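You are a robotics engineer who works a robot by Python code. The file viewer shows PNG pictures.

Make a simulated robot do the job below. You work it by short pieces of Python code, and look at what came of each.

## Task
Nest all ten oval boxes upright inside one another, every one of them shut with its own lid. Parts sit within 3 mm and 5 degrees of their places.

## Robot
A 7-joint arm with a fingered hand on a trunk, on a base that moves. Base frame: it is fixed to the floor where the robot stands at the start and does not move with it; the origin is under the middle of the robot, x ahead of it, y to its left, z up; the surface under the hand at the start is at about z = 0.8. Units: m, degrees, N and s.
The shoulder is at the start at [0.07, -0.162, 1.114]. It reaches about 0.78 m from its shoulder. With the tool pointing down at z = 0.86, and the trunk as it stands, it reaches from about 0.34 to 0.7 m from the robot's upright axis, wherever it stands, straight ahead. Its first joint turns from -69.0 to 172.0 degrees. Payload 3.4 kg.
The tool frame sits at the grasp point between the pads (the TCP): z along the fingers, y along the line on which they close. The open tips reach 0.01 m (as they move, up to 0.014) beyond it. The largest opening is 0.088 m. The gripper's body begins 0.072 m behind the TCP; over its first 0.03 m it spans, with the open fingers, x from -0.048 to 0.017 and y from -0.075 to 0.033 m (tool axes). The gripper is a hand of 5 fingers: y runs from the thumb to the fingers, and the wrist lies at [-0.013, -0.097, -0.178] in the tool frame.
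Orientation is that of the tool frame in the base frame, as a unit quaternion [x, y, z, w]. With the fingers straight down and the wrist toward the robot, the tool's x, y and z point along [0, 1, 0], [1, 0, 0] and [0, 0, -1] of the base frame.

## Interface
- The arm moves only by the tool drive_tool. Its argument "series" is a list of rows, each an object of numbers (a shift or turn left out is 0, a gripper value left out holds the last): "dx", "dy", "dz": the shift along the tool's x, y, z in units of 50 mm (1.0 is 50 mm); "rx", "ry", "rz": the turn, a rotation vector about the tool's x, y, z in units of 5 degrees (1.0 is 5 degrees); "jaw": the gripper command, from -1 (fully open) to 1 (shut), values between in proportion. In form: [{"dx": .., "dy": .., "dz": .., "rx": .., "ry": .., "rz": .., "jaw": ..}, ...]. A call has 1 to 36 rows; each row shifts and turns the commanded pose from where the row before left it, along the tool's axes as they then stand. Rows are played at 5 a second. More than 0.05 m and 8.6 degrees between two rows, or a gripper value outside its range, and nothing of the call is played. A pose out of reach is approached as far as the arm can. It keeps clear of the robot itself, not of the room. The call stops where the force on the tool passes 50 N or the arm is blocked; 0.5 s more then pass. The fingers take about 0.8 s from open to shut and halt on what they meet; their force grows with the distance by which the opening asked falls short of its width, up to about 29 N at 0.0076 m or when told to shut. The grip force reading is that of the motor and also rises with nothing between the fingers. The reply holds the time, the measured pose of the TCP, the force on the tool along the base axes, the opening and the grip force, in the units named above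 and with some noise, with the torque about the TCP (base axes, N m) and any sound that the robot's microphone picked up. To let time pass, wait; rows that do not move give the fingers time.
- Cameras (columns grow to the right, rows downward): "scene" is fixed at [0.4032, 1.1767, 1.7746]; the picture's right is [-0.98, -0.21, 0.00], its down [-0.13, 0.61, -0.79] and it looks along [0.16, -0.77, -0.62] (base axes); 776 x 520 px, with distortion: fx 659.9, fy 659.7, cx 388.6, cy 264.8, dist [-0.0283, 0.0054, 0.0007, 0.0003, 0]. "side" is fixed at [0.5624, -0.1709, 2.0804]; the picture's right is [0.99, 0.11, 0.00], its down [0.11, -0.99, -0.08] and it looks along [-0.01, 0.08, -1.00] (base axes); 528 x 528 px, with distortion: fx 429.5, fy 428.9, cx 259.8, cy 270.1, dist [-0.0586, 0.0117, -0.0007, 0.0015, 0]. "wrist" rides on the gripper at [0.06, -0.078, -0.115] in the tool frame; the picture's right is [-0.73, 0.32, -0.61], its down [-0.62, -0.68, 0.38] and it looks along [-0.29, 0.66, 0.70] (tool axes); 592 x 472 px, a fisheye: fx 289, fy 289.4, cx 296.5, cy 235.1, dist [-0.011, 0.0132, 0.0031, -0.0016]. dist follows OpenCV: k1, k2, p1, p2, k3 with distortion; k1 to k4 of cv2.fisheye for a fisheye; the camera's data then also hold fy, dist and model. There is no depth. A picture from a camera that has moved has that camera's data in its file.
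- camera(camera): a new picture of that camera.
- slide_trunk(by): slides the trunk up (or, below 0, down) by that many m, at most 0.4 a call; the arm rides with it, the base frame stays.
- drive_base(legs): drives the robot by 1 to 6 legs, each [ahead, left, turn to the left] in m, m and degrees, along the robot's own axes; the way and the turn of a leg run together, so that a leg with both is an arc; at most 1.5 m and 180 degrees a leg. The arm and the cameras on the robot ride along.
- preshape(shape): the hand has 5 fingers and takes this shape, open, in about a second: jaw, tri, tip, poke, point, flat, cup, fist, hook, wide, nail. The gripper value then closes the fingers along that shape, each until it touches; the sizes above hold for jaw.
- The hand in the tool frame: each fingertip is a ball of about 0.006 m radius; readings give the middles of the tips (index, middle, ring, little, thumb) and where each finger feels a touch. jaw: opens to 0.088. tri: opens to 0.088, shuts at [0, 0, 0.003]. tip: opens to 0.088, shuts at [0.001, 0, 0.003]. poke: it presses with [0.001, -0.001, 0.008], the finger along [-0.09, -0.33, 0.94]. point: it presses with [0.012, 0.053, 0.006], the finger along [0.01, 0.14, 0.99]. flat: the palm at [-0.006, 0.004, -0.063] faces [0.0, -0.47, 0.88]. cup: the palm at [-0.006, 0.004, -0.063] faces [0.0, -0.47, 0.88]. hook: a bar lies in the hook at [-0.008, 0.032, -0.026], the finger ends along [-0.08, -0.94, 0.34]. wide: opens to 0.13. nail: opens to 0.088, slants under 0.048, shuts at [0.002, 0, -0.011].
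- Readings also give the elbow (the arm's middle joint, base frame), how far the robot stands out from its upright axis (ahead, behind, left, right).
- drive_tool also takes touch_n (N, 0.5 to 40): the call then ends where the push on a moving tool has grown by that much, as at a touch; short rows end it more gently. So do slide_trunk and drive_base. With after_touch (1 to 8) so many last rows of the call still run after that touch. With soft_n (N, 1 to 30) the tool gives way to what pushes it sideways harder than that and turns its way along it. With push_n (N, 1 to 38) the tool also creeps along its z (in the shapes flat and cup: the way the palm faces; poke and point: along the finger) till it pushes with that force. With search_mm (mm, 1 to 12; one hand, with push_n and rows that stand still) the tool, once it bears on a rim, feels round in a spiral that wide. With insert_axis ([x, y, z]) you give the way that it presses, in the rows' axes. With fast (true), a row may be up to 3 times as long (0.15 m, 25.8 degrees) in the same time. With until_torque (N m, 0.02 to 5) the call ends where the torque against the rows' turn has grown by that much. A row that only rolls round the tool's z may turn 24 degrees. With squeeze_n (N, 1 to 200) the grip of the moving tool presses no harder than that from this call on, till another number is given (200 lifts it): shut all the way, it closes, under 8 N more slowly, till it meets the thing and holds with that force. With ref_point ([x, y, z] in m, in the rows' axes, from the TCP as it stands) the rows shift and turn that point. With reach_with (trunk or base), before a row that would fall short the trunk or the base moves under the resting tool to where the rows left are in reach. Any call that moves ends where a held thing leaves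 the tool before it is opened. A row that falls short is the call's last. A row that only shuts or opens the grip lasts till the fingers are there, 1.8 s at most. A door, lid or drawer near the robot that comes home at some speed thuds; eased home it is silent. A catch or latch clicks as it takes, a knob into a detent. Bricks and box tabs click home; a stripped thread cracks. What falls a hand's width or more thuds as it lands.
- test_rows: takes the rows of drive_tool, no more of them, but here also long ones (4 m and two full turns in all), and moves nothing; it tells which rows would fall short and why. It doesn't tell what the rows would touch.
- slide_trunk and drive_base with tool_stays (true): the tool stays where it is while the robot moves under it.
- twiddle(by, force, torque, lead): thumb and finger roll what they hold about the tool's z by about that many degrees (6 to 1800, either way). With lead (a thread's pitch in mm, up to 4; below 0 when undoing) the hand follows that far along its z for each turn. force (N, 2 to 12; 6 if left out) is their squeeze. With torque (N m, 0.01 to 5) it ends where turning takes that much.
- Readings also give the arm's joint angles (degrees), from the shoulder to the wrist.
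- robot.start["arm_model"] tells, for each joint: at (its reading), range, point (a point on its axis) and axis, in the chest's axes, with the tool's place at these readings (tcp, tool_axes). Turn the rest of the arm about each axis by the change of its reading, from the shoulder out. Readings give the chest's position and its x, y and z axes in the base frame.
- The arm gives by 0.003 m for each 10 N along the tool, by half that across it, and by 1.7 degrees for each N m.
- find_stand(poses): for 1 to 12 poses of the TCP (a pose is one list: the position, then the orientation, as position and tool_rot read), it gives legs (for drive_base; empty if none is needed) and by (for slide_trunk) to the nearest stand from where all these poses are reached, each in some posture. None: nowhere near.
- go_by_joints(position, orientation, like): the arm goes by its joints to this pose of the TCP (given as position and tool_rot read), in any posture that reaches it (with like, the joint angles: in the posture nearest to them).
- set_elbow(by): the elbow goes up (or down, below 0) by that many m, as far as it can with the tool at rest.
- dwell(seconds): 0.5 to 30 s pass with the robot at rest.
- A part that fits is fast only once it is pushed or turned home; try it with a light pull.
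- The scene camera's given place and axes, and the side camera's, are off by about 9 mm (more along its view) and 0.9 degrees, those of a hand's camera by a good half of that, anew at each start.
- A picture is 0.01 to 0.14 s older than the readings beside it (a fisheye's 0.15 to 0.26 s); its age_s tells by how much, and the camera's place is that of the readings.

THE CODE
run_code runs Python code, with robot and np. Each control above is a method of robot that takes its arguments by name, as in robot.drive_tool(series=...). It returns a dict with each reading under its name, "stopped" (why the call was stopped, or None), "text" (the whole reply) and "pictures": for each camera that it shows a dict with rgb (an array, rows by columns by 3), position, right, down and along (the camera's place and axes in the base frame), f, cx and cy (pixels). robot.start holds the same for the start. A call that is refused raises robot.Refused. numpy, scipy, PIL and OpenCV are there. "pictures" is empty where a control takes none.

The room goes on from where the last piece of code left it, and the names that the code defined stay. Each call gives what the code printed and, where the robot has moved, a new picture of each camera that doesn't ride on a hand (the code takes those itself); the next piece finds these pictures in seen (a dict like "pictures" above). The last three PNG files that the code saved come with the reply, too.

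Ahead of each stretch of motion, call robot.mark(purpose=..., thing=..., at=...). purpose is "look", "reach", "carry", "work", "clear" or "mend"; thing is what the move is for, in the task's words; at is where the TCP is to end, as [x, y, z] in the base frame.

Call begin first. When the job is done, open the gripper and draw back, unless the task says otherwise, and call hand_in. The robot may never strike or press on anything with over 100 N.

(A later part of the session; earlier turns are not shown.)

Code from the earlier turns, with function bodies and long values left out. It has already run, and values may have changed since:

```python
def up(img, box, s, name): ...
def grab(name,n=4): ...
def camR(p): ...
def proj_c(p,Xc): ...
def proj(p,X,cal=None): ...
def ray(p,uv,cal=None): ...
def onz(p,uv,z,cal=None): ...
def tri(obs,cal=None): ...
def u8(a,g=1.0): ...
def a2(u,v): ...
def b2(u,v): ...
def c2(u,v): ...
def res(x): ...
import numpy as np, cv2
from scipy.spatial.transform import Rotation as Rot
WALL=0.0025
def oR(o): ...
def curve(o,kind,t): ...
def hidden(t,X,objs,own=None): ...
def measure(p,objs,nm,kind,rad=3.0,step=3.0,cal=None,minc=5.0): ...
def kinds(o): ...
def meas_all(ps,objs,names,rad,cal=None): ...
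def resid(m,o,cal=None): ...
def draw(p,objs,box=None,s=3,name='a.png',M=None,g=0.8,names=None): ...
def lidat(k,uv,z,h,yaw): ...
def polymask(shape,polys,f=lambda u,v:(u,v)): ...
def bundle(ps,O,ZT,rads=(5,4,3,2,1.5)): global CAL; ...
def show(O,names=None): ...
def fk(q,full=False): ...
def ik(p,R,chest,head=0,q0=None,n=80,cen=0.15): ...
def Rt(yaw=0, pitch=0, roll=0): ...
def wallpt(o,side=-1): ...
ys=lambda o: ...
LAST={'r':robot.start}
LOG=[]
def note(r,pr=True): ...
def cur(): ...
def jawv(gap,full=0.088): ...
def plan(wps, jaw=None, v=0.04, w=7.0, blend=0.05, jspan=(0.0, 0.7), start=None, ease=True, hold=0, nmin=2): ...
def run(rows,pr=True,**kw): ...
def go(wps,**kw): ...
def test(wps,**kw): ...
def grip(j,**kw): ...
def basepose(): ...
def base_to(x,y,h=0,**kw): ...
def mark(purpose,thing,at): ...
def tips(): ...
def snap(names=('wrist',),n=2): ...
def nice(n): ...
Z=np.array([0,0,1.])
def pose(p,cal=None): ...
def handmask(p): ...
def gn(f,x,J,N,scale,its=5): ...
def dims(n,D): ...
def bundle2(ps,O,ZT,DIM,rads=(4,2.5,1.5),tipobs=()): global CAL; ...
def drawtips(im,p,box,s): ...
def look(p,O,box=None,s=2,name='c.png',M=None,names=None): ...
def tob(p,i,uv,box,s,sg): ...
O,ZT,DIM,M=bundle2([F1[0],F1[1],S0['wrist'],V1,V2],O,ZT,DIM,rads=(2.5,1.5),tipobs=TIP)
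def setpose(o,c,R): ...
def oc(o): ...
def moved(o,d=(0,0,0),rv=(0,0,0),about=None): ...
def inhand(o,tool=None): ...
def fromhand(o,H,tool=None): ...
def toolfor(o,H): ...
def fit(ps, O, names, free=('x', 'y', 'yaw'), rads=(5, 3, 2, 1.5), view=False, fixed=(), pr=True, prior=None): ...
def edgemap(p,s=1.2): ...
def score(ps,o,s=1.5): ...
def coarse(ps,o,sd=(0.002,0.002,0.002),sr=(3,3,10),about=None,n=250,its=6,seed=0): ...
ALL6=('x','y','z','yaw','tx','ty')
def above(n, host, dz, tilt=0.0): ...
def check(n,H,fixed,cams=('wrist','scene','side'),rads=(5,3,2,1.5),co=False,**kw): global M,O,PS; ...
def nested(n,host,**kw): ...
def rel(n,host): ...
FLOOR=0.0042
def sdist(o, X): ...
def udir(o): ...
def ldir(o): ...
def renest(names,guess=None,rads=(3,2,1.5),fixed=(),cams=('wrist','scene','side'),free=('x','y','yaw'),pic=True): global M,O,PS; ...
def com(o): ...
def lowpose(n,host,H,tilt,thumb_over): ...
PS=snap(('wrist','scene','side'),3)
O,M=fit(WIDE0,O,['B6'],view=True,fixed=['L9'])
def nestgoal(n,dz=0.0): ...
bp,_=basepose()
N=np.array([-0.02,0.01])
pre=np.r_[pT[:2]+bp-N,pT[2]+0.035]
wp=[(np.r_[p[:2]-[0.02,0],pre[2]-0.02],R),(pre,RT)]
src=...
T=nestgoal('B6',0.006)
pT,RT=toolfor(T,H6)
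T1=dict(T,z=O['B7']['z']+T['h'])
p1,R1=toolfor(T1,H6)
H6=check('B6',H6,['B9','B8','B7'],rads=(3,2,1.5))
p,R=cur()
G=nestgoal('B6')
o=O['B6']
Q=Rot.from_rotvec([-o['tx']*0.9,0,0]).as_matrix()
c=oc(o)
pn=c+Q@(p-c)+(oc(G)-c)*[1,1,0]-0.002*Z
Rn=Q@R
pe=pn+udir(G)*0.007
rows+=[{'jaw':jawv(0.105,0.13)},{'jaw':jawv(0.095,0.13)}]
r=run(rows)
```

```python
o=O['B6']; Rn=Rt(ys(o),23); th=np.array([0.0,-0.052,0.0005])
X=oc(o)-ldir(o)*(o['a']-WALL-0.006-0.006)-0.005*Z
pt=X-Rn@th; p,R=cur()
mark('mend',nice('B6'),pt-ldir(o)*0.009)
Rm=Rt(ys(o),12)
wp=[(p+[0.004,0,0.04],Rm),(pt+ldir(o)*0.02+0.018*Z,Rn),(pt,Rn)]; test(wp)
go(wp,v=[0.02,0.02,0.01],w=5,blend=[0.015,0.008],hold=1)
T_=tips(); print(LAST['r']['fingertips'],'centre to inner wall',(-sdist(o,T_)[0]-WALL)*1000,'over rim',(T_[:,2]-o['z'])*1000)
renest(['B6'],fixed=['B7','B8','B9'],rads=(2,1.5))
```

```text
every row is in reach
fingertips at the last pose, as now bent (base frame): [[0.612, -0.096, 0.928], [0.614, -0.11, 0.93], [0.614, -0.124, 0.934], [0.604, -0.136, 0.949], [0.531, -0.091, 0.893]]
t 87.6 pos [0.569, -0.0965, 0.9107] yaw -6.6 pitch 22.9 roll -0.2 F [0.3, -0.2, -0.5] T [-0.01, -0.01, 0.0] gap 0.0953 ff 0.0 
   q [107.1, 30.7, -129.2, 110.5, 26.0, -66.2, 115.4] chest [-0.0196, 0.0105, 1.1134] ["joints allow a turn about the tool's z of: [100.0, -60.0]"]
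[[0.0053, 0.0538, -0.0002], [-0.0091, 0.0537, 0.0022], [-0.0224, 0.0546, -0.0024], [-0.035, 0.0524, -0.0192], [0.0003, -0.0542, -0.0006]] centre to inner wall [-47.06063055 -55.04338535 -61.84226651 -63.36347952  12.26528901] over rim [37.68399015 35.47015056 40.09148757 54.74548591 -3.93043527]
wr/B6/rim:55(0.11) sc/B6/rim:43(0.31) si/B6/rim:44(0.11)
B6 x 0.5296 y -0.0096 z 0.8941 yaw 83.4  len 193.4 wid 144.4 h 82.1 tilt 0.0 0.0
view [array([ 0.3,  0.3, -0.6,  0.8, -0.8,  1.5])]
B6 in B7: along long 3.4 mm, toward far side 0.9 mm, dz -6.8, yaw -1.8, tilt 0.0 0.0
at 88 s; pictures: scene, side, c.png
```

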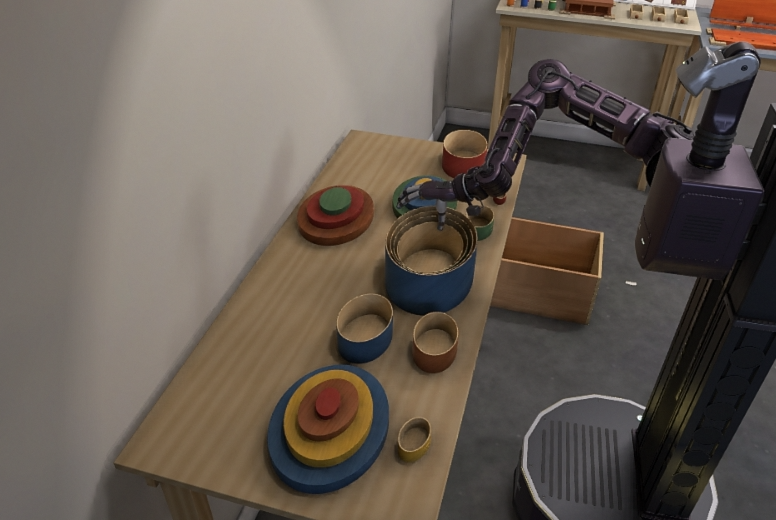

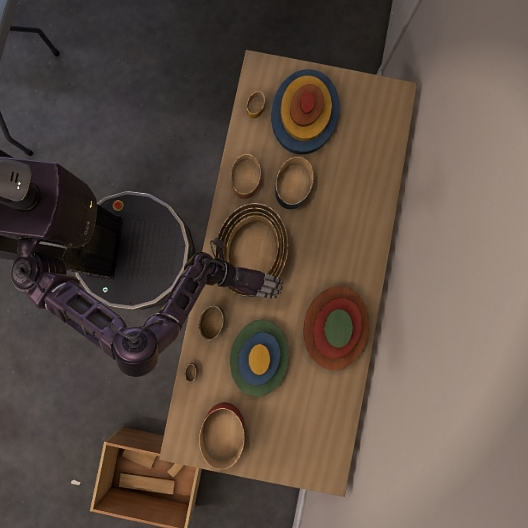

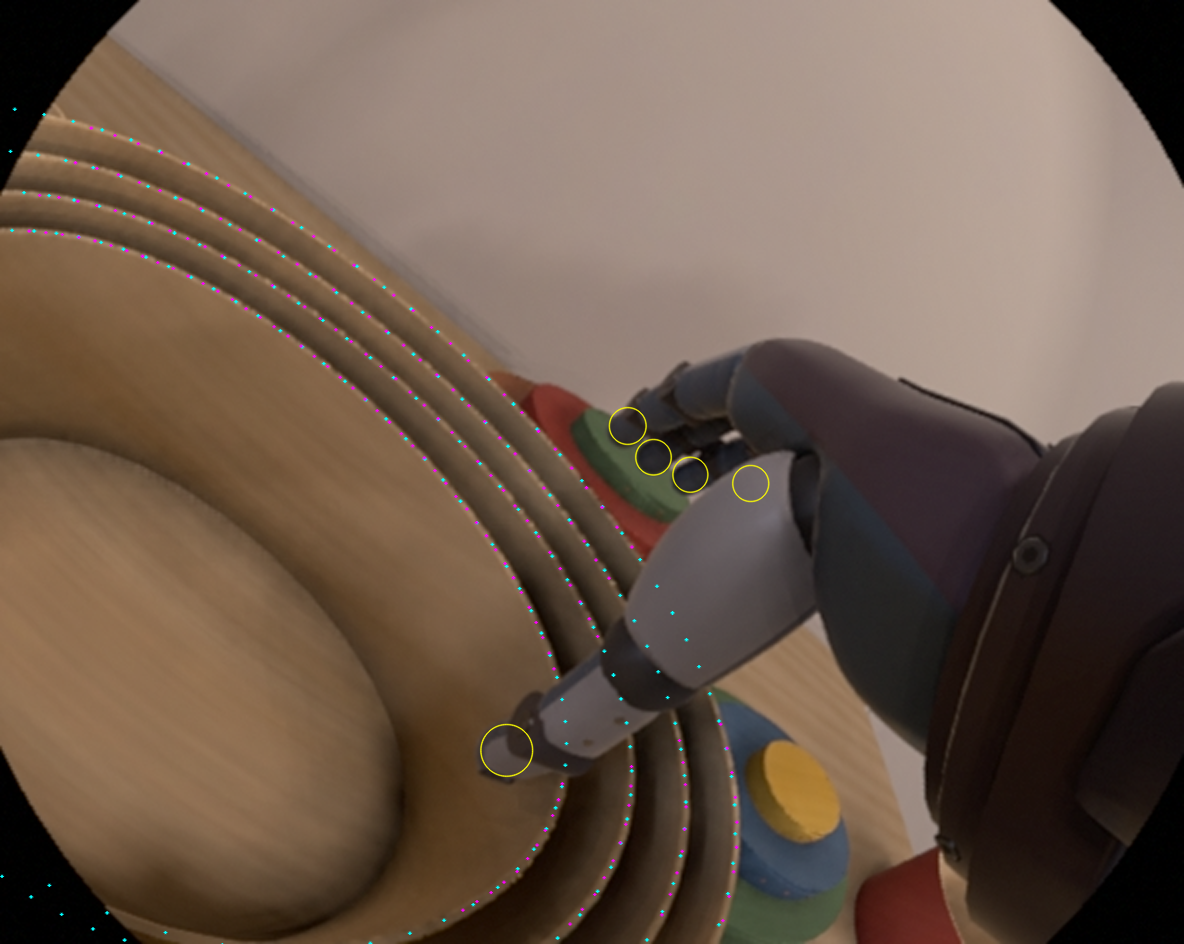

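```python
p,R=cur(); go([(p-ldir(O['B6'])*0.0095,R)],v=0.003,hold=1)
O['B6']['y']-=0.003; renest(['B6'],fixed=['B7','B8','B9'],rads=(3,2,1.5),pic=False)
T_=tips(); print('centre to inner wall',(-sdist(O['B6'],T_)[0]-WALL)*1000)
```

```text
t 88.9 pos [0.567, -0.1054, 0.9111] yaw -6.6 pitch 22.9 roll -0.2 F [0.4, 1.1, -0.1] T [0.0, 0.02, 0.0] gap 0.0953 ff 0.0 
   q [107.4, 32.4, -129.5, 111.2, 25.3, -65.6, 114.9] chest [-0.0196, 0.0106, 1.1134] ['touch: [-, -, -, -, [-0.0062, -0.0538, -0.0037]]', "joints allow a turn about the tool's z of: [100.0, -60.0]"]
wr/B6/rim:56(0.09) sc/B6/rim:54(0.31) si/B6/rim:50(0.17)
B6 x 0.5291 y -0.0128 z 0.8941 yaw 83.4  len 193.4 wid 144.4 h 82.1 tilt 0.0 0.0
view [array([-0.3,  0.1, -1.2,  0.7, -1.3,  2. ])]
B6 in B7: along long 0.1 mm, toward far side 0.7 mm, dz -6.8, yaw -1.7, tilt 0.0 0.0
centre to inner wall [-49.26732187 -57.65041673 -64.81277486 -66.79707242   6.12438653]
at 89 s; pictures: scene, side
```

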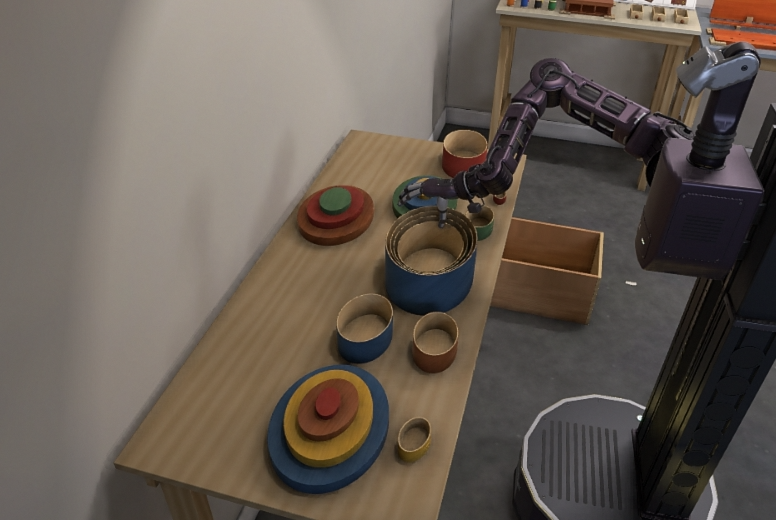

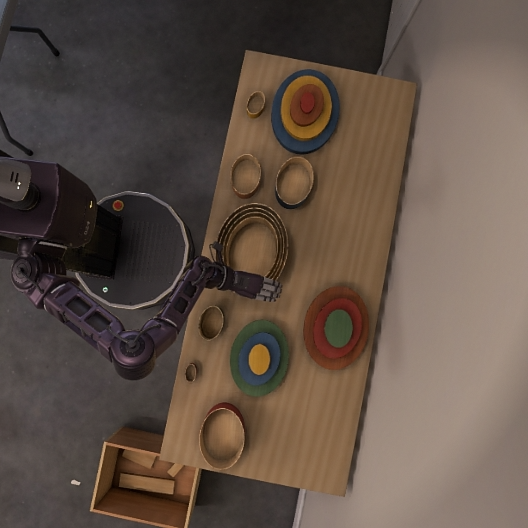

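```python
o=O['B5']; R5=Rt(ys(o),7); p,R=cur(); tgt=oc(o)+ldir(o)*0.006-0.017*Z
mark('reach',nice('B5'),tgt)
wp=[(p+ldir(O['B6'])*0.005+0.004*Z,R),(p+ldir(O['B6'])*0.006+0.055*Z,R),(np.r_[tgt[:2]+[0,0.03],0.965],R5),(tgt+0.05*Z,R5)]
test(wp)
go(wp,jaw=jawv(0.08,0.13),jspan=(0.25,0.6),v=[0.008,0.025,0.045,0.03],blend=[0.003,0.025,0.04])
print(LAST['r']['fingertips'])
PS=snap(('wrist','scene','side'),2); handmask(PS[0]); O,M=fit(PS,O,['B5'],view=True,fixed=['L7','L4','L1']); look(PS[0],O,None,2,'c.png',M);
```

```text
every row is in reach
fingertips at the last pose, as now bent (base frame): [[0.558, -0.534, 0.912], [0.56, -0.548, 0.91], [0.56, -0.562, 0.914], [0.557, -0.575, 0.931], [0.453, -0.544, 0.899]]
t 93.0 pos [0.5052, -0.5414, 0.9054] yaw 2.9 pitch 7.4 roll -0.3 F [-1.0, 0.7, 0.6] T [-0.03, 0.02, -0.03] gap 0.0813 ff 0.0 
   q [100.6, 73.8, -116.7, 55.7, 127.5, -38.9, -37.7] chest [-0.0202, 0.0096, 1.112] ["joints allow a turn about the tool's z of: [10.0, -20.0]"]
[[0.0053, 0.0457, 0.0025], [-0.0094, 0.0455, 0.0041], [-0.0235, 0.0457, 0.0001], [-0.0363, 0.0456, -0.0149], [0.0006, -0.0464, 0.0019]]
wr/B5/rim:115(0.10) wr/B5/bot:46(0.10) sc/B5/rim:36(0.20) sc/B5/bot:18(0.07) si/B5/rim:47(0.17) si/B5/bot:13(0.11)
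B5 x 0.5062 y -0.5472 z 0.8714 yaw 93.2  len 170.4 wid 126.0 h 71.6 tilt 0.0 0.0
view [array([ 0.4, -0.1, -0.8,  3.2,  0. , -1.3])]
at 93 s; pictures: scene, side, c.png
```

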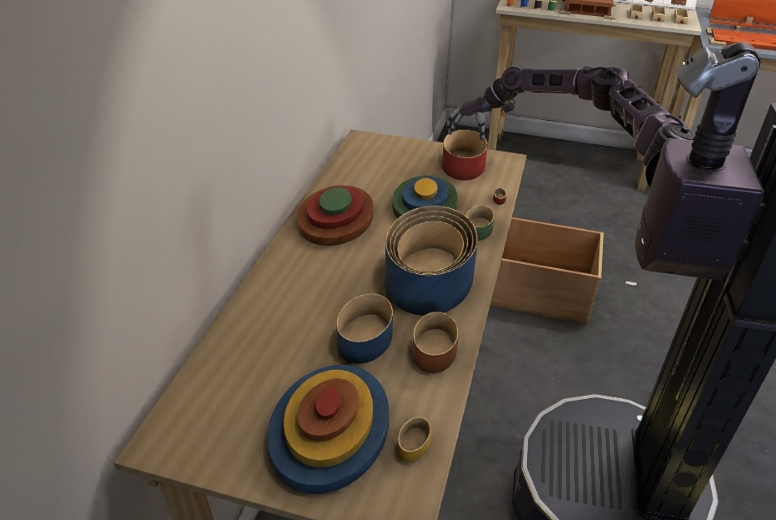

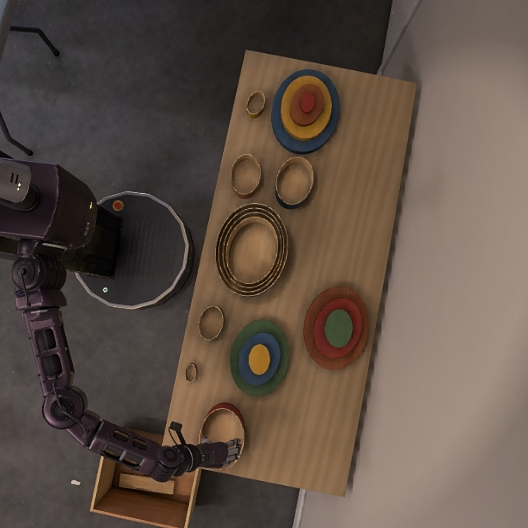

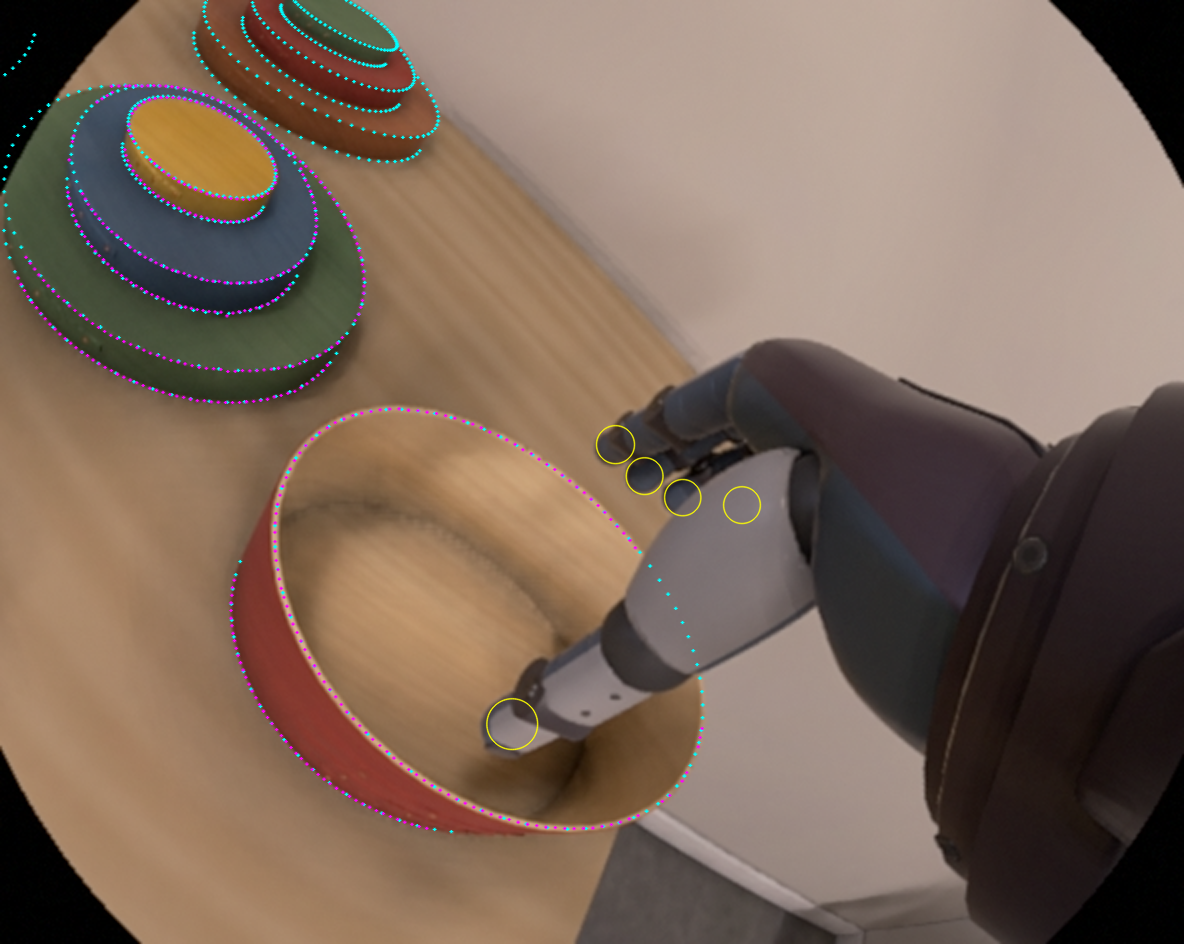

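```python
o=O['B5']; R5=Rt(ys(o),7); tgt=oc(o)+ldir(o)*0.007-udir(o)*0.001-0.018*Z
go([(tgt,R5)],v=0.018)
r=run([{'jaw':jawv(0.094,0.13)},{'jaw':jawv(0.105,0.13)}]); print(r['fingertips'])
H5=inhand(O['B5']); p,R=cur(); mark('carry',nice('B5'),p+0.035*Z)
r=go([(p+0.035*Z,R)],v=0.015,hold=2); print(r['fingertips'])
H5=check('B5',H5,['L7','L4'],co=True,sd=(0.003,0.003,0.003),sr=(3,3,3)); print(H5[0])
look(PS[0],O,None,2,'c.png',M,names=['B5']);
```

```text
t 94.3 pos [0.5037, -0.5379, 0.8532] yaw 2.7 pitch 6.7 roll 0.2 F [-0.1, 0.1, -0.7] T [0.02, 0.01, -0.02] gap 0.0813 ff 0.0 
   q [88.6, 71.7, -112.4, 52.2, 136.1, -34.3, -45.3] chest [-0.0203, 0.0096, 1.112] ["joints allow a turn about the tool's z of: [10.0, -20.0]"]
t 95.8 pos [0.5038, -0.5379, 0.8529] yaw 2.7 pitch 6.7 roll 0.2 F [0.4, -0.8, -0.1] T [0.01, -0.02, -0.01] gap 0.1118 ff 0.0 
   q [88.6, 71.7, -112.5, 52.2, 136.1, -34.3, -45.3] chest [-0.0201, 0.0095, 1.112] ['mean force: [-0.06, -0.13, -0.18]', 'touch: [[0.0081, 0.0635, -0.0009], [-0.008, 0.0658, -0.0139], [-0.0268, 0.0632, -0.0069], -, [0.0019, -0.0565, -0.0001]]', "joints allow a turn about the tool's z of: [10.0, -20.0]"]
[[0.0044, 0.0572, -0.0031], [-0.0094, 0.0541, -0.001], [-0.0223, 0.0569, -0.0051], [-0.0374, 0.0555, -0.0224], [-0.0009, -0.0494, 0.0005]]
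t 97.3 pos [0.5043, -0.5395, 0.8879] yaw 2.8 pitch 6.5 roll 0.2 F [-0.2, -0.1, 0.4] T [-0.06, 0.0, 0.03] gap 0.1043 ff 0.1 
   q [94.7, 73.2, -113.4, 54.5, 129.6, -37.6, -39.8] chest [-0.021, 0.0093, 1.1161] ['mean force: [-0.06, 0.04, -0.33]', "joints allow a turn about the tool's z of: [10.0, -20.0]"]
[[0.0045, 0.0585, -0.003], [-0.0092, 0.0576, -0.0007], [-0.0238, 0.0591, -0.0044], [-0.0374, 0.0555, -0.0224], [0.0, -0.0588, -0.0037]]
wr/B5/rim:6(0.61) wr/B5/bot:29(0.34) sc/B5/rim:18(0.34) sc/B5/bot:7(0.47) si/B5/rim:44(0.36) si/B5/bot:14(0.46)
B5 x 0.5044 y -0.5418 z 0.8911 yaw 91.2  len 170.4 wid 126.0 h 71.6 tilt 1.6 2.1
view [array([ 1.2, -0.5, -0.8,  3.4,  0. , -3.8])]
[-0.00228347  0.00036463 -0.00318723]
at 97 s; pictures: scene, side, c.png
```

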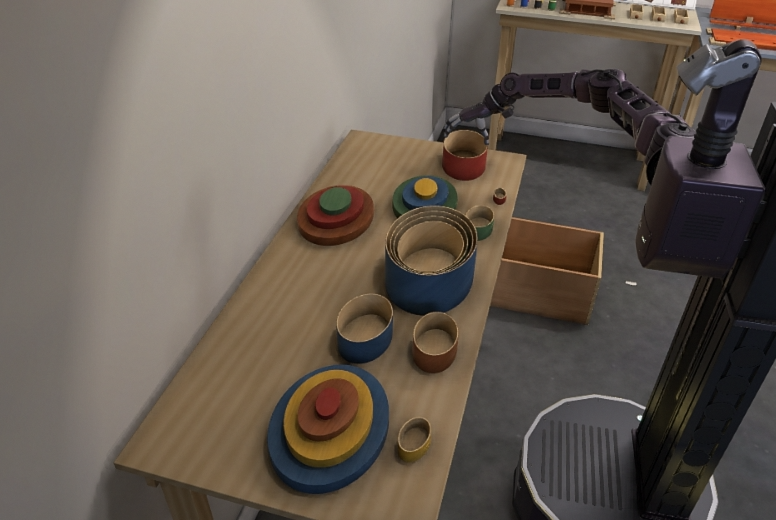

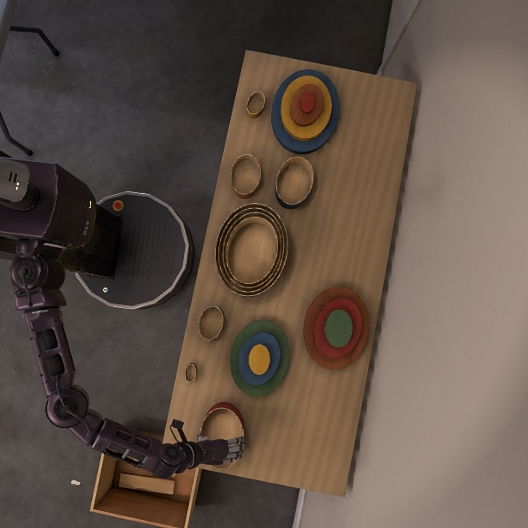

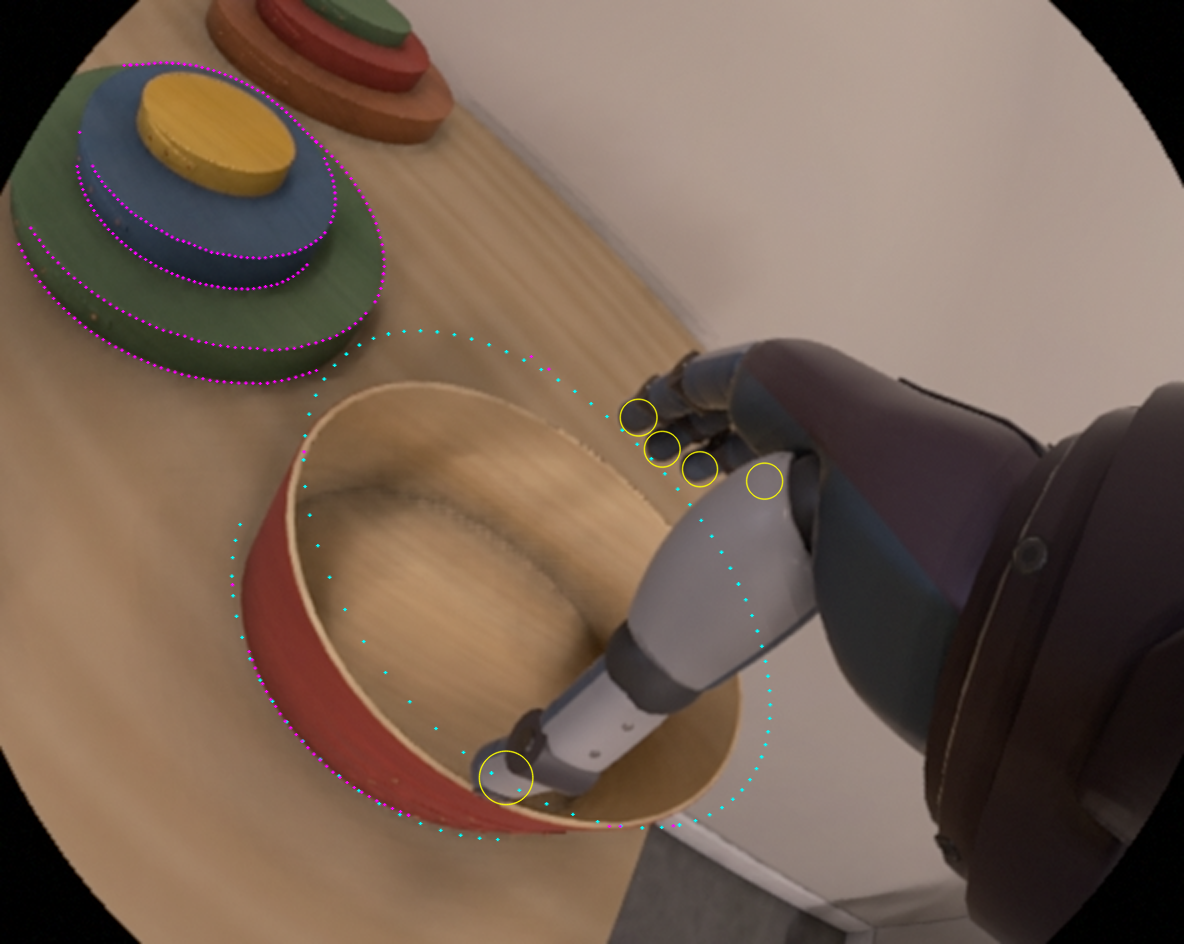

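```python
O['B5'].update(x=0.507,y=-0.547,z=ZT+O['B5']['h'],yaw=np.radians(93),tx=0.,ty=0.)
b=coarse(PS,O['B5'],sd=(0.003,0.003,0),sr=(0,0,3)); O['B5'].update(x=b['x'],y=b['y'],yaw=b['yaw'])
O,M=fit(PS,O,['B5'],view=True,fixed=['L7','L4','L1'])
o=O['B5']; R5=Rt(ys(o),9); tgt=oc(o)+ldir(o)*0.008-udir(o)*0.004-0.025*Z; p,R=cur()
mark('mend',nice('B5'),tgt)
rows=plan([(np.r_[tgt[:2],p[2]],R5)],jaw=jawv(0.072,0.13),jspan=(0,0.3),nmin=3,ease=False)+plan([(tgt,R5)],start=(np.r_[tgt[:2],p[2]],R5),v=0.014)
run(rows)
r=run([{'jaw':jawv(0.1,0.13)},{'jaw':jawv(0.121,0.13)},{'dx':0.},{'dx':0.}]); print(r['fingertips'])
H5=check('B5',inhand(O['B5']),['L7','L4'],co=True,sd=(0.006,0.003,0.003),sr=(3,3,3)); print(H5[0])
look(PS[0],O,None,2,'c.png',M,names=['B5']);
```

```text
wr/B5/rim:104(0.14) wr/B5/bot:47(0.12) sc/B5/rim:36(0.17) sc/B5/bot:18(0.08) si/B5/rim:49(0.17) si/B5/bot:13(0.05)
B5 x 0.5058 y -0.5460 z 0.8714 yaw 95.5  len 170.4 wid 126.0 h 71.6 tilt 0.0 0.0
view [array([ 1.1, -0.1, -1.2,  3.1, -0.5, -0.8])]
t 99.1 pos [0.501, -0.5389, 0.8472] yaw 6.0 pitch 9.3 roll 0.0 F [-0.2, 0.2, 0.1] T [0.03, 0.01, 0.01] gap 0.0712 ff 0.0 
   q [81.8, 72.3, -105.9, 51.0, 142.7, -34.3, -55.5] chest [-0.021, 0.0092, 1.116] ["joints allow a turn about the tool's z of: [10.0, -20.0]"]
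t 102.0 pos [0.5027, -0.5378, 0.8483] yaw 6.1 pitch 9.6 roll -0.0 F [1.5, 0.6, 2.8] T [0.06, -0.22, 0.01] gap 0.1028 ff 0.1 
   q [81.7, 72.4, -105.7, 51.3, 142.9, -34.0, -55.7] chest [-0.0211, 0.0097, 1.116] ['mean force: [0.47, -0.24, 0.87]', 'touch: [[0.0082, 0.0632, -0.0006], [-0.0067, 0.0687, -0.0051], [-0.0258, 0.0662, -0.0039], -, [0.006, -0.0374, -0.0625]]', "joints allow a turn about the tool's z of: [10.0, -20.0]"]
[[0.0056, 0.0588, -0.0059], [-0.0086, 0.0621, -0.0063], [-0.022, 0.0619, -0.0101], [-0.0368, 0.062, -0.0281], [-0.0004, -0.0593, -0.0039]]
wr/B5/rim:20(0.15) wr/B5/bot:37(0.34) sc/B5/rim:17(0.52) sc/B5/bot:7(0.83) si/B5/rim:38(0.30) si/B5/bot:10(0.88)
B5 x 0.5089 y -0.5457 z 0.8663 yaw 94.6  len 170.4 wid 126.0 h 71.6 tilt 7.2 2.2
view [array([-0.2, -1.2,  0.3,  1.1,  0. , -5.1])]
[-0.00851357  0.00827693 -0.01682538]
at 104 s; pictures: scene, side, c.png
```

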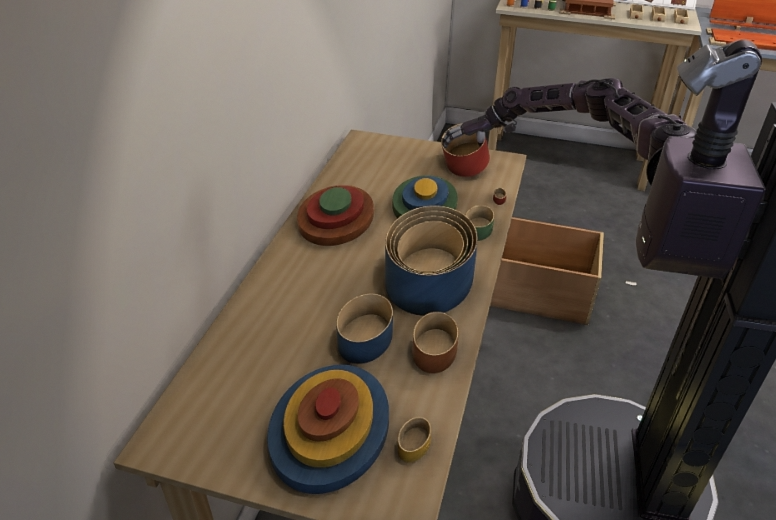

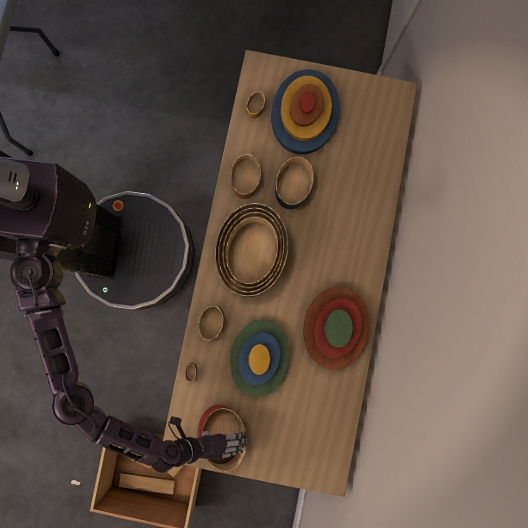

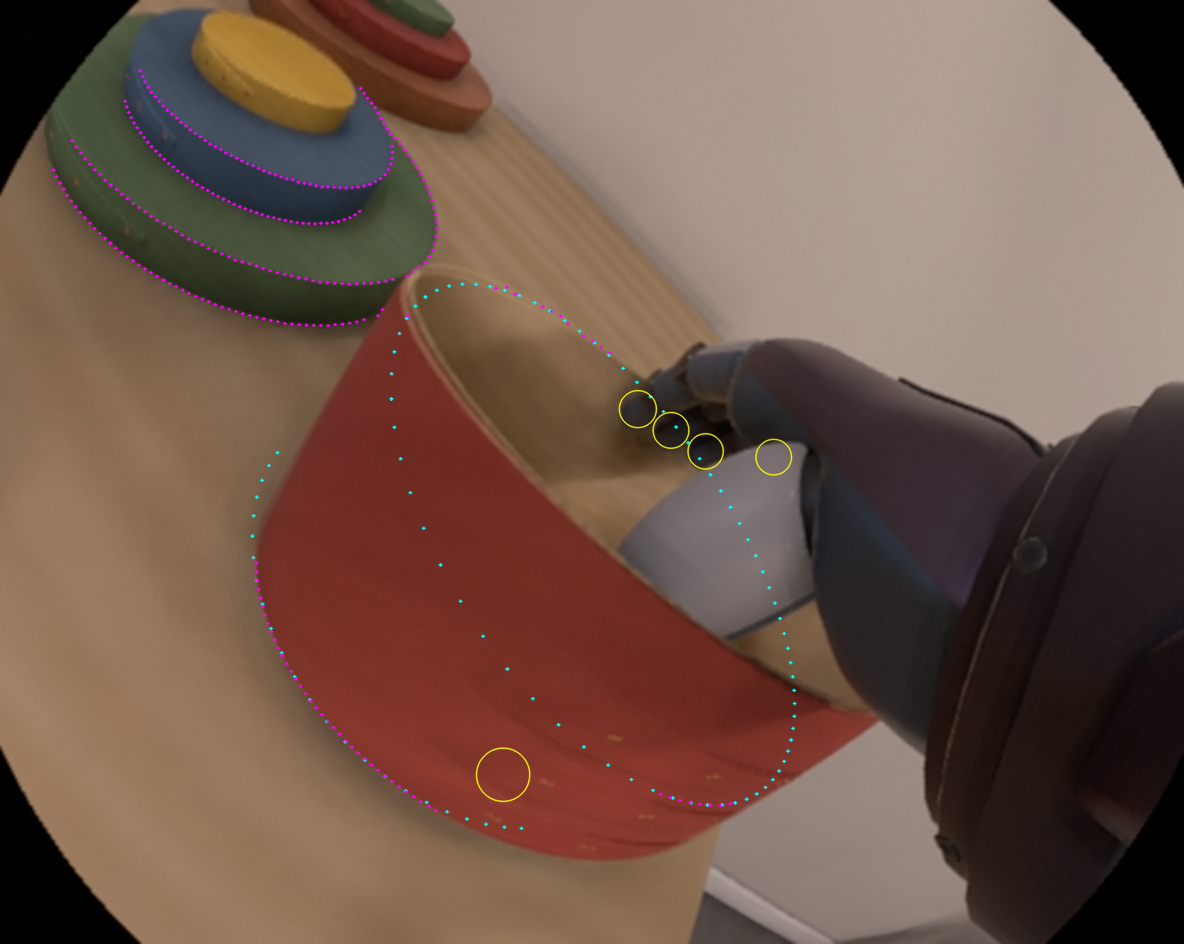

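```python
PS=snap(('wrist','scene','side'),2); handmask(PS[0])
g=dict(O['B5'],x=0.506,y=-0.546,z=0.8714,tx=0.,ty=0.,yaw=np.radians(95))
g=moved(g,d=(-0.012,0,0),rv=(0,np.radians(17),0),about=(0.569,-0.54,0.8))
O['B5']=coarse(PS,g,sd=(0.006,0.005,0.004),sr=(4,5,4),n=400,its=7)
O,M=fit(PS,O,['B5'],ALL6,view=True,fixed=['L7','L4'])
X,_=curve(O['B5'],'bot',np.linspace(0,6.28,60)); print('lowest',X[np.argmin(X[:,2])],'bottom centre',X.mean(0)); print(tips())
look(PS[0],O,None,2,'c.png',M,names=['B5']); look(PS[1],O,(420,90,540,200),9,'a.png',names=['B5']);
```

```text
wr/B5/rim:65(0.09) wr/B5/bot:63(0.07) sc/B5/rim:32(0.18) sc/B5/bot:19(0.16) si/B5/rim:48(0.48) si/B5/bot:16(0.31)
B5 x 0.5143 y -0.5422 z 0.8877 yaw 105.3  len 170.4 wid 126.0 h 71.6 tilt -7.3 15.5
view [array([ 1.4, -0.3, -0.2,  2. ,  1.3, -2.9])]
lowest [ 0.54824872 -0.5210835   0.80052909] bottom centre [ 0.49481306 -0.54987161  0.81926697]
[[ 0.55877767 -0.52616817  0.86390786]
 [ 0.56345597 -0.53994865  0.86485765]
 [ 0.56405452 -0.55335947  0.86857674]
 [ 0.5627439  -0.56837654  0.88634806]
 [ 0.44395622 -0.54448323  0.84226989]]
at 104 s; pictures: c.png, a.png
```

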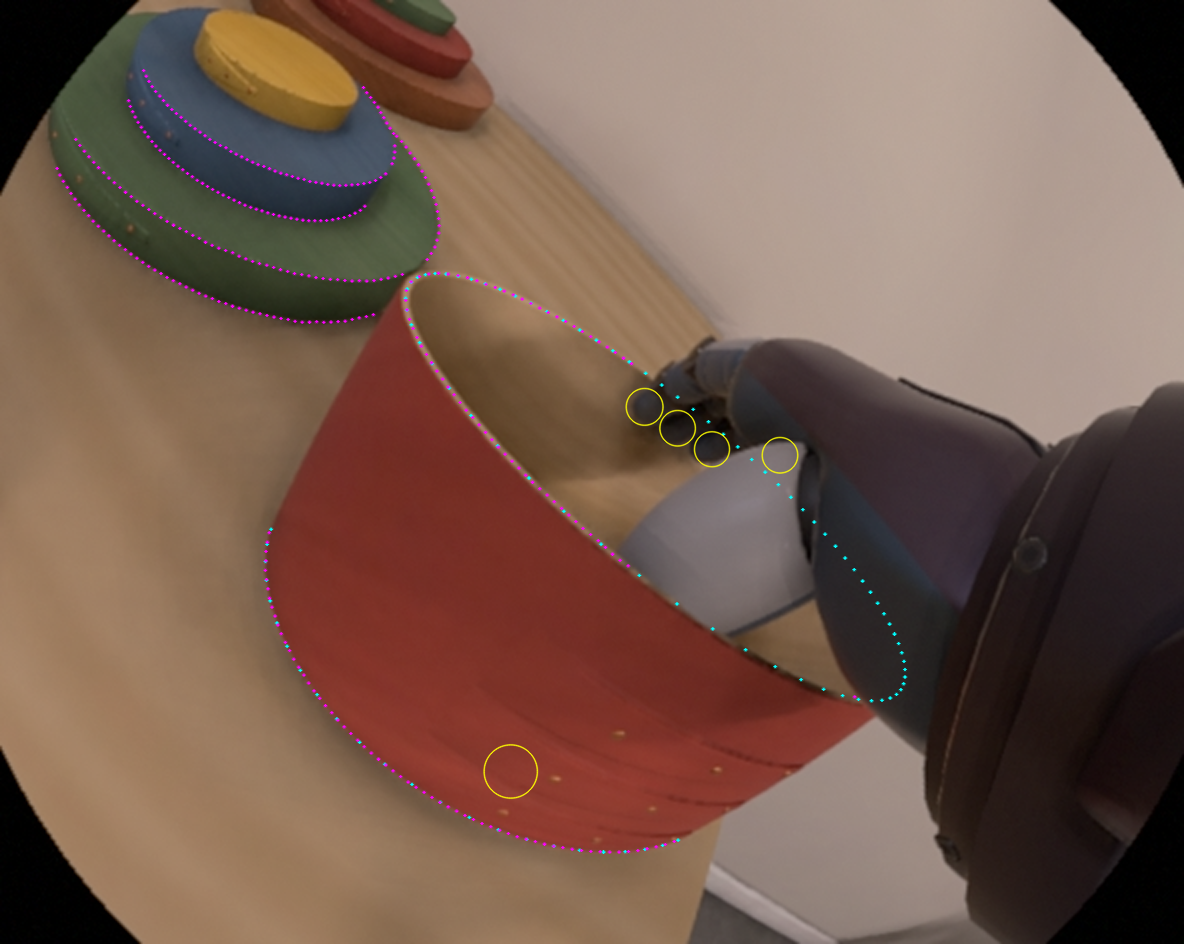

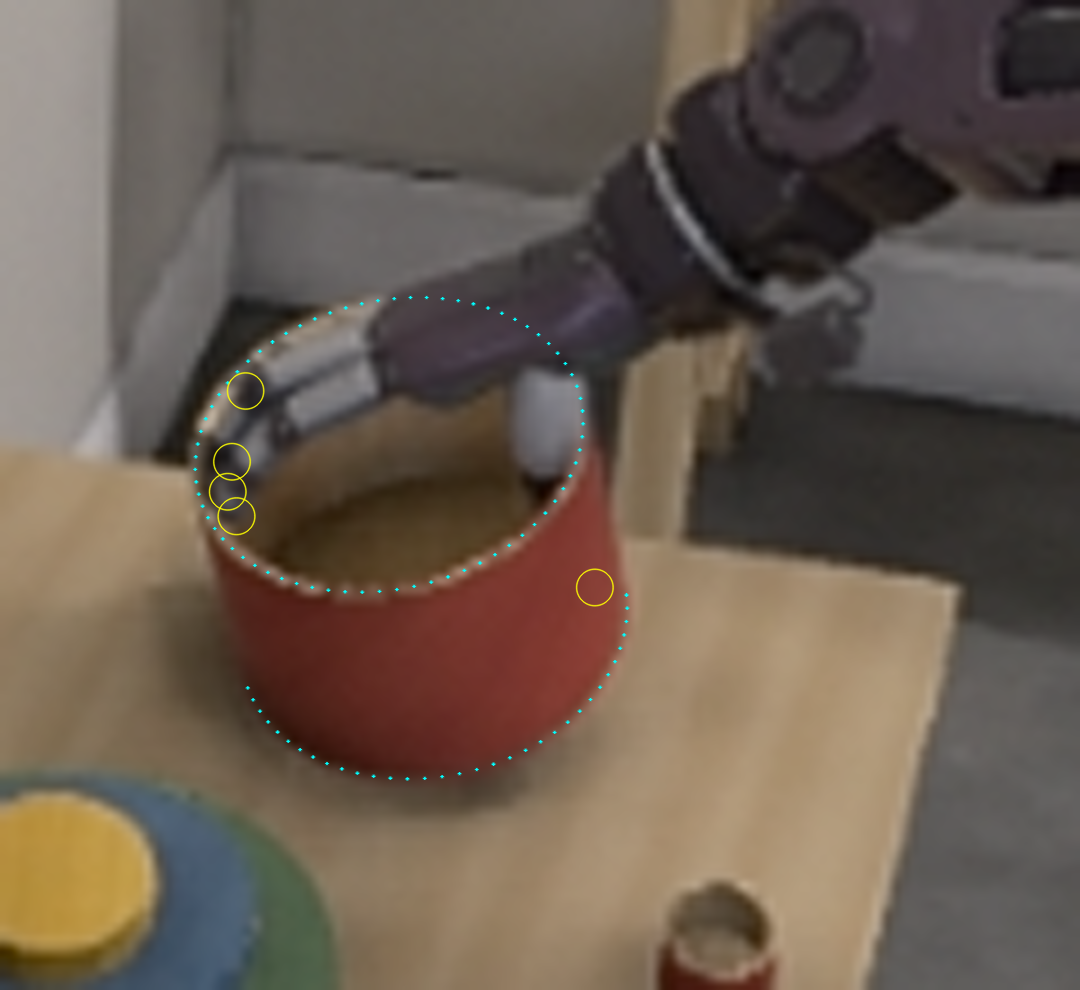

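```python
p,R=cur()
rows=[{'jaw':jawv(g,0.13)} for g in (0.108,0.098,0.088,0.078,0.07)]
run(rows)
go([(p+0.06*Z,Rt(5,0))],v=0.02)
PS=snap(('wrist','scene','side'),2); handmask(PS[0])
g=dict(O['B5'],x=0.497,y=-0.549,z=ZT+O['B5']['h'],tx=0.,ty=0.,yaw=np.radians(103))
b=coarse(PS,g,sd=(0.007,0.007,0),sr=(0,0,6)); g.update(x=b['x'],y=b['y'],yaw=b['yaw']); O['B5']=g
O,M=fit(PS,O,['B5'],view=True,fixed=['L7','L4','L1']); look(PS[0],O,None,2,'c.png',M,names=['B5']);
```

```text
t 129.8 pos [0.5045, -0.5373, 0.8524] yaw 6.0 pitch 10.8 roll -0.2 F [3.2, 0.6, 9.9] T [-0.02, -0.66, 0.02] gap 0.1245 ff 0.0 
   q [81.6, 72.8, -105.0, 51.8, 143.5, -33.3, -56.5] chest [-0.0214, 0.0125, 1.1169] ['mean force: [3.13, 0.33, 8.19]', 'touch: [[0.0055, 0.0663, -0.0041], [-0.006, 0.0666, -0.0028], -, -, [-0.0001, -0.0706, -0.0081]]', "joints allow a turn about the tool's z of: [10.0, -20.0]"]
t 131.1 pos [0.5006, -0.5392, 0.904] yaw 4.6 pitch -1.4 roll 0.1 F [0.0, 0.2, -0.6] T [-0.03, -0.01, -0.02] gap 0.1218 ff 0.1 
   q [97.2, 68.4, -112.5, 46.9, 123.8, -50.1, -37.5] chest [-0.0217, 0.008, 1.1163] ["joints allow a turn about the tool's z of: [110.0, -10.0]"]
wr/B5/rim:122(0.08) sc/B5/rim:38(0.10) sc/B5/bot:18(0.07) si/B5/rim:30(0.10) si/B5/bot:15(0.20)
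B5 x 0.4644 y -0.5445 z 0.8714 yaw 109.1  len 170.4 wid 126.0 h 71.6 tilt 0.0 0.0
view [array([-1. ,  0.4, -0.6,  3. , -0.5, -1.7])]
at 134 s; pictures: scene, side, c.png
```

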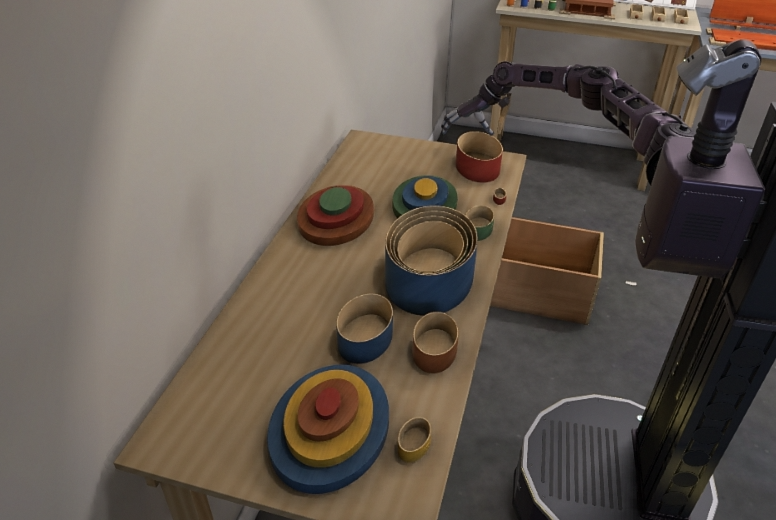

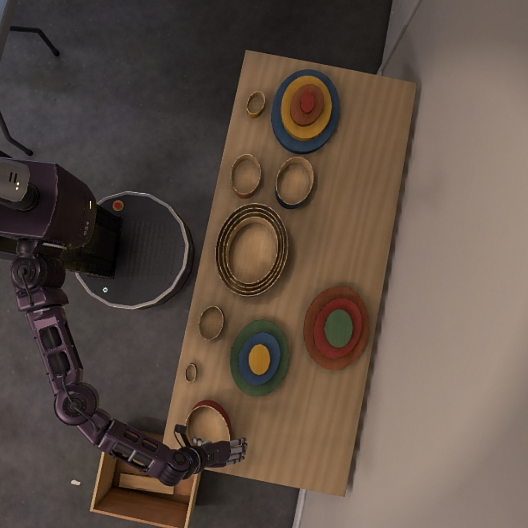

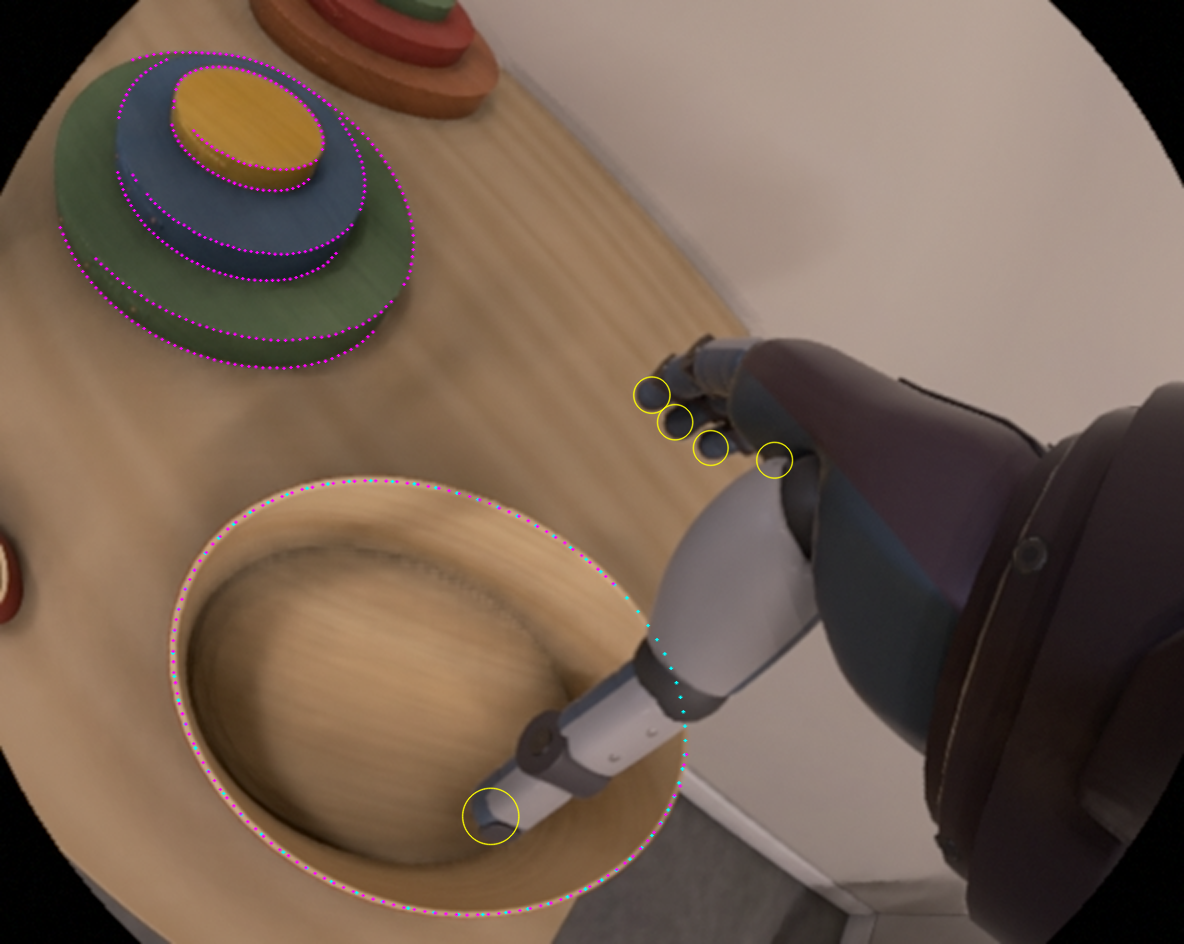

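```python
print(LOG[-2]['text']); print(LOG[-1]['text'])
r=note(robot.dwell(seconds=0.5)); print(r['text'])
```

```text
time_s: 129.8
position: [0.5045, -0.5373, 0.8524]
tool_rot: [0.666, 0.74, 0.069, 0.064]
wrist_force: [3.2, 0.6, 9.9]
mean force: [3.13, 0.33, 8.19]
torque: [-0.02, -0.66, 0.02]
finger_gap: 0.1245
finger_force: 0.0
shape: wide
fingertips: [[0.0044, 0.0665, -0.0087], [-0.009, 0.0639, -0.0083], [-0.0234, 0.0663, -0.0101], [-0.0368, 0.062, -0.0281], [-0.0003, -0.0641, -0.0079]]
touch: [[0.0055, 0.0663, -0.0041], [-0.006, 0.0666, -0.0028], -, -, [-0.0001, -0.0706, -0.0081]]
joint angles: [81.6, 72.8, -105.0, 51.8, 143.5, -33.3, -56.5]
elbow: [0.1602, -0.4389, 1.0915]
joints allow a turn about the tool's z of: [10.0, -20.0]
trunk travel left (down, up): [-0.599, 0.341]
robot x, y, heading: [-0.0227, 0.0136, -0.5]
stands out: [0.603, 0.261, 0.261, 0.626]
chest position: [-0.0214, 0.0125, 1.1169]
chest axes: [[1.0, -0.0069, 0.0001], [0.0069, 1.0, 0.0014], [-0.0002, -0.0014, 1.0]]
time_s: 131.1
position: [0.5006, -0.5392, 0.904]
tool_rot: [0.678, 0.735, -0.008, -0.009]
wrist_force: [0.0, 0.2, -0.6]
torque: [-0.03, -0.01, -0.02]
finger_gap: 0.1218
finger_force: 0.1
shape: wide
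fingertips: [[0.0044, 0.0665, -0.0087], [-0.0087, 0.0675, -0.0065], [-0.0234, 0.0663, -0.0101], [-0.0368, 0.062, -0.0281], [0.0003, -0.0676, -0.0086]]
joint angles: [97.2, 68.4, -112.5, 46.9, 123.8, -50.1, -37.5]
elbow: [0.1811, -0.4261, 1.1221]
joints allow a turn about the tool's z of: [110.0, -10.0]
trunk travel left (down, up): [-0.599, 0.341]
robot x, y, heading: [-0.0227, 0.0136, -0.5]
stands out: [0.606, 0.261, 0.261, 0.621]
chest position: [-0.0217, 0.008, 1.1163]
chest axes: [[1.0, -0.007, -0.0005], [0.007, 1.0, 0.0027], [0.0005, -0.0027, 1.0]]
t 136.8 pos [0.5009, -0.539, 0.9036] yaw 4.8 pitch -1.4 roll 0.1 F [0.0, -0.7, 0.8] T [-0.01, -0.01, 0.04] gap 0.121 ff 0.0 
   q [97.2, 68.5, -112.5, 46.9, 123.9, -50.0, -37.5] chest [-0.0216, 0.008, 1.1163] ['mean force: [-0.29, -0.06, -0.29]']
time_s: 136.8
position: [0.5009, -0.539, 0.9036]
tool_rot: [0.677, 0.736, -0.008, -0.009]
wrist_force: [0.0, -0.7, 0.8]
mean force: [-0.29, -0.06, -0.29]
torque: [-0.01, -0.01, 0.04]
finger_gap: 0.121
finger_force: 0.0
shape: wide
fingertips: [[0.0044, 0.0665, -0.0087], [-0.009, 0.066, -0.0073], [-0.0234, 0.0663, -0.0101], [-0.0368, 0.062, -0.0281], [0.0003, -0.0676, -0.0086]]
joint angles: [97.2, 68.5, -112.5, 46.9, 123.9, -50.0, -37.5]
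elbow: [0.1811, -0.4261, 1.1221]
trunk travel left (down, up): [-0.599, 0.341]
robot x, y, heading: [-0.0227, 0.0136, -0.5]
stands out: [0.606, 0.261, 0.261, 0.621]
chest position: [-0.0216, 0.008, 1.1163]
chest axes: [[1.0, -0.007, -0.0006], [0.007, 1.0, 0.0027], [0.0006, -0.0027, 1.0]]
at 137 s; pictures: scene, side
```

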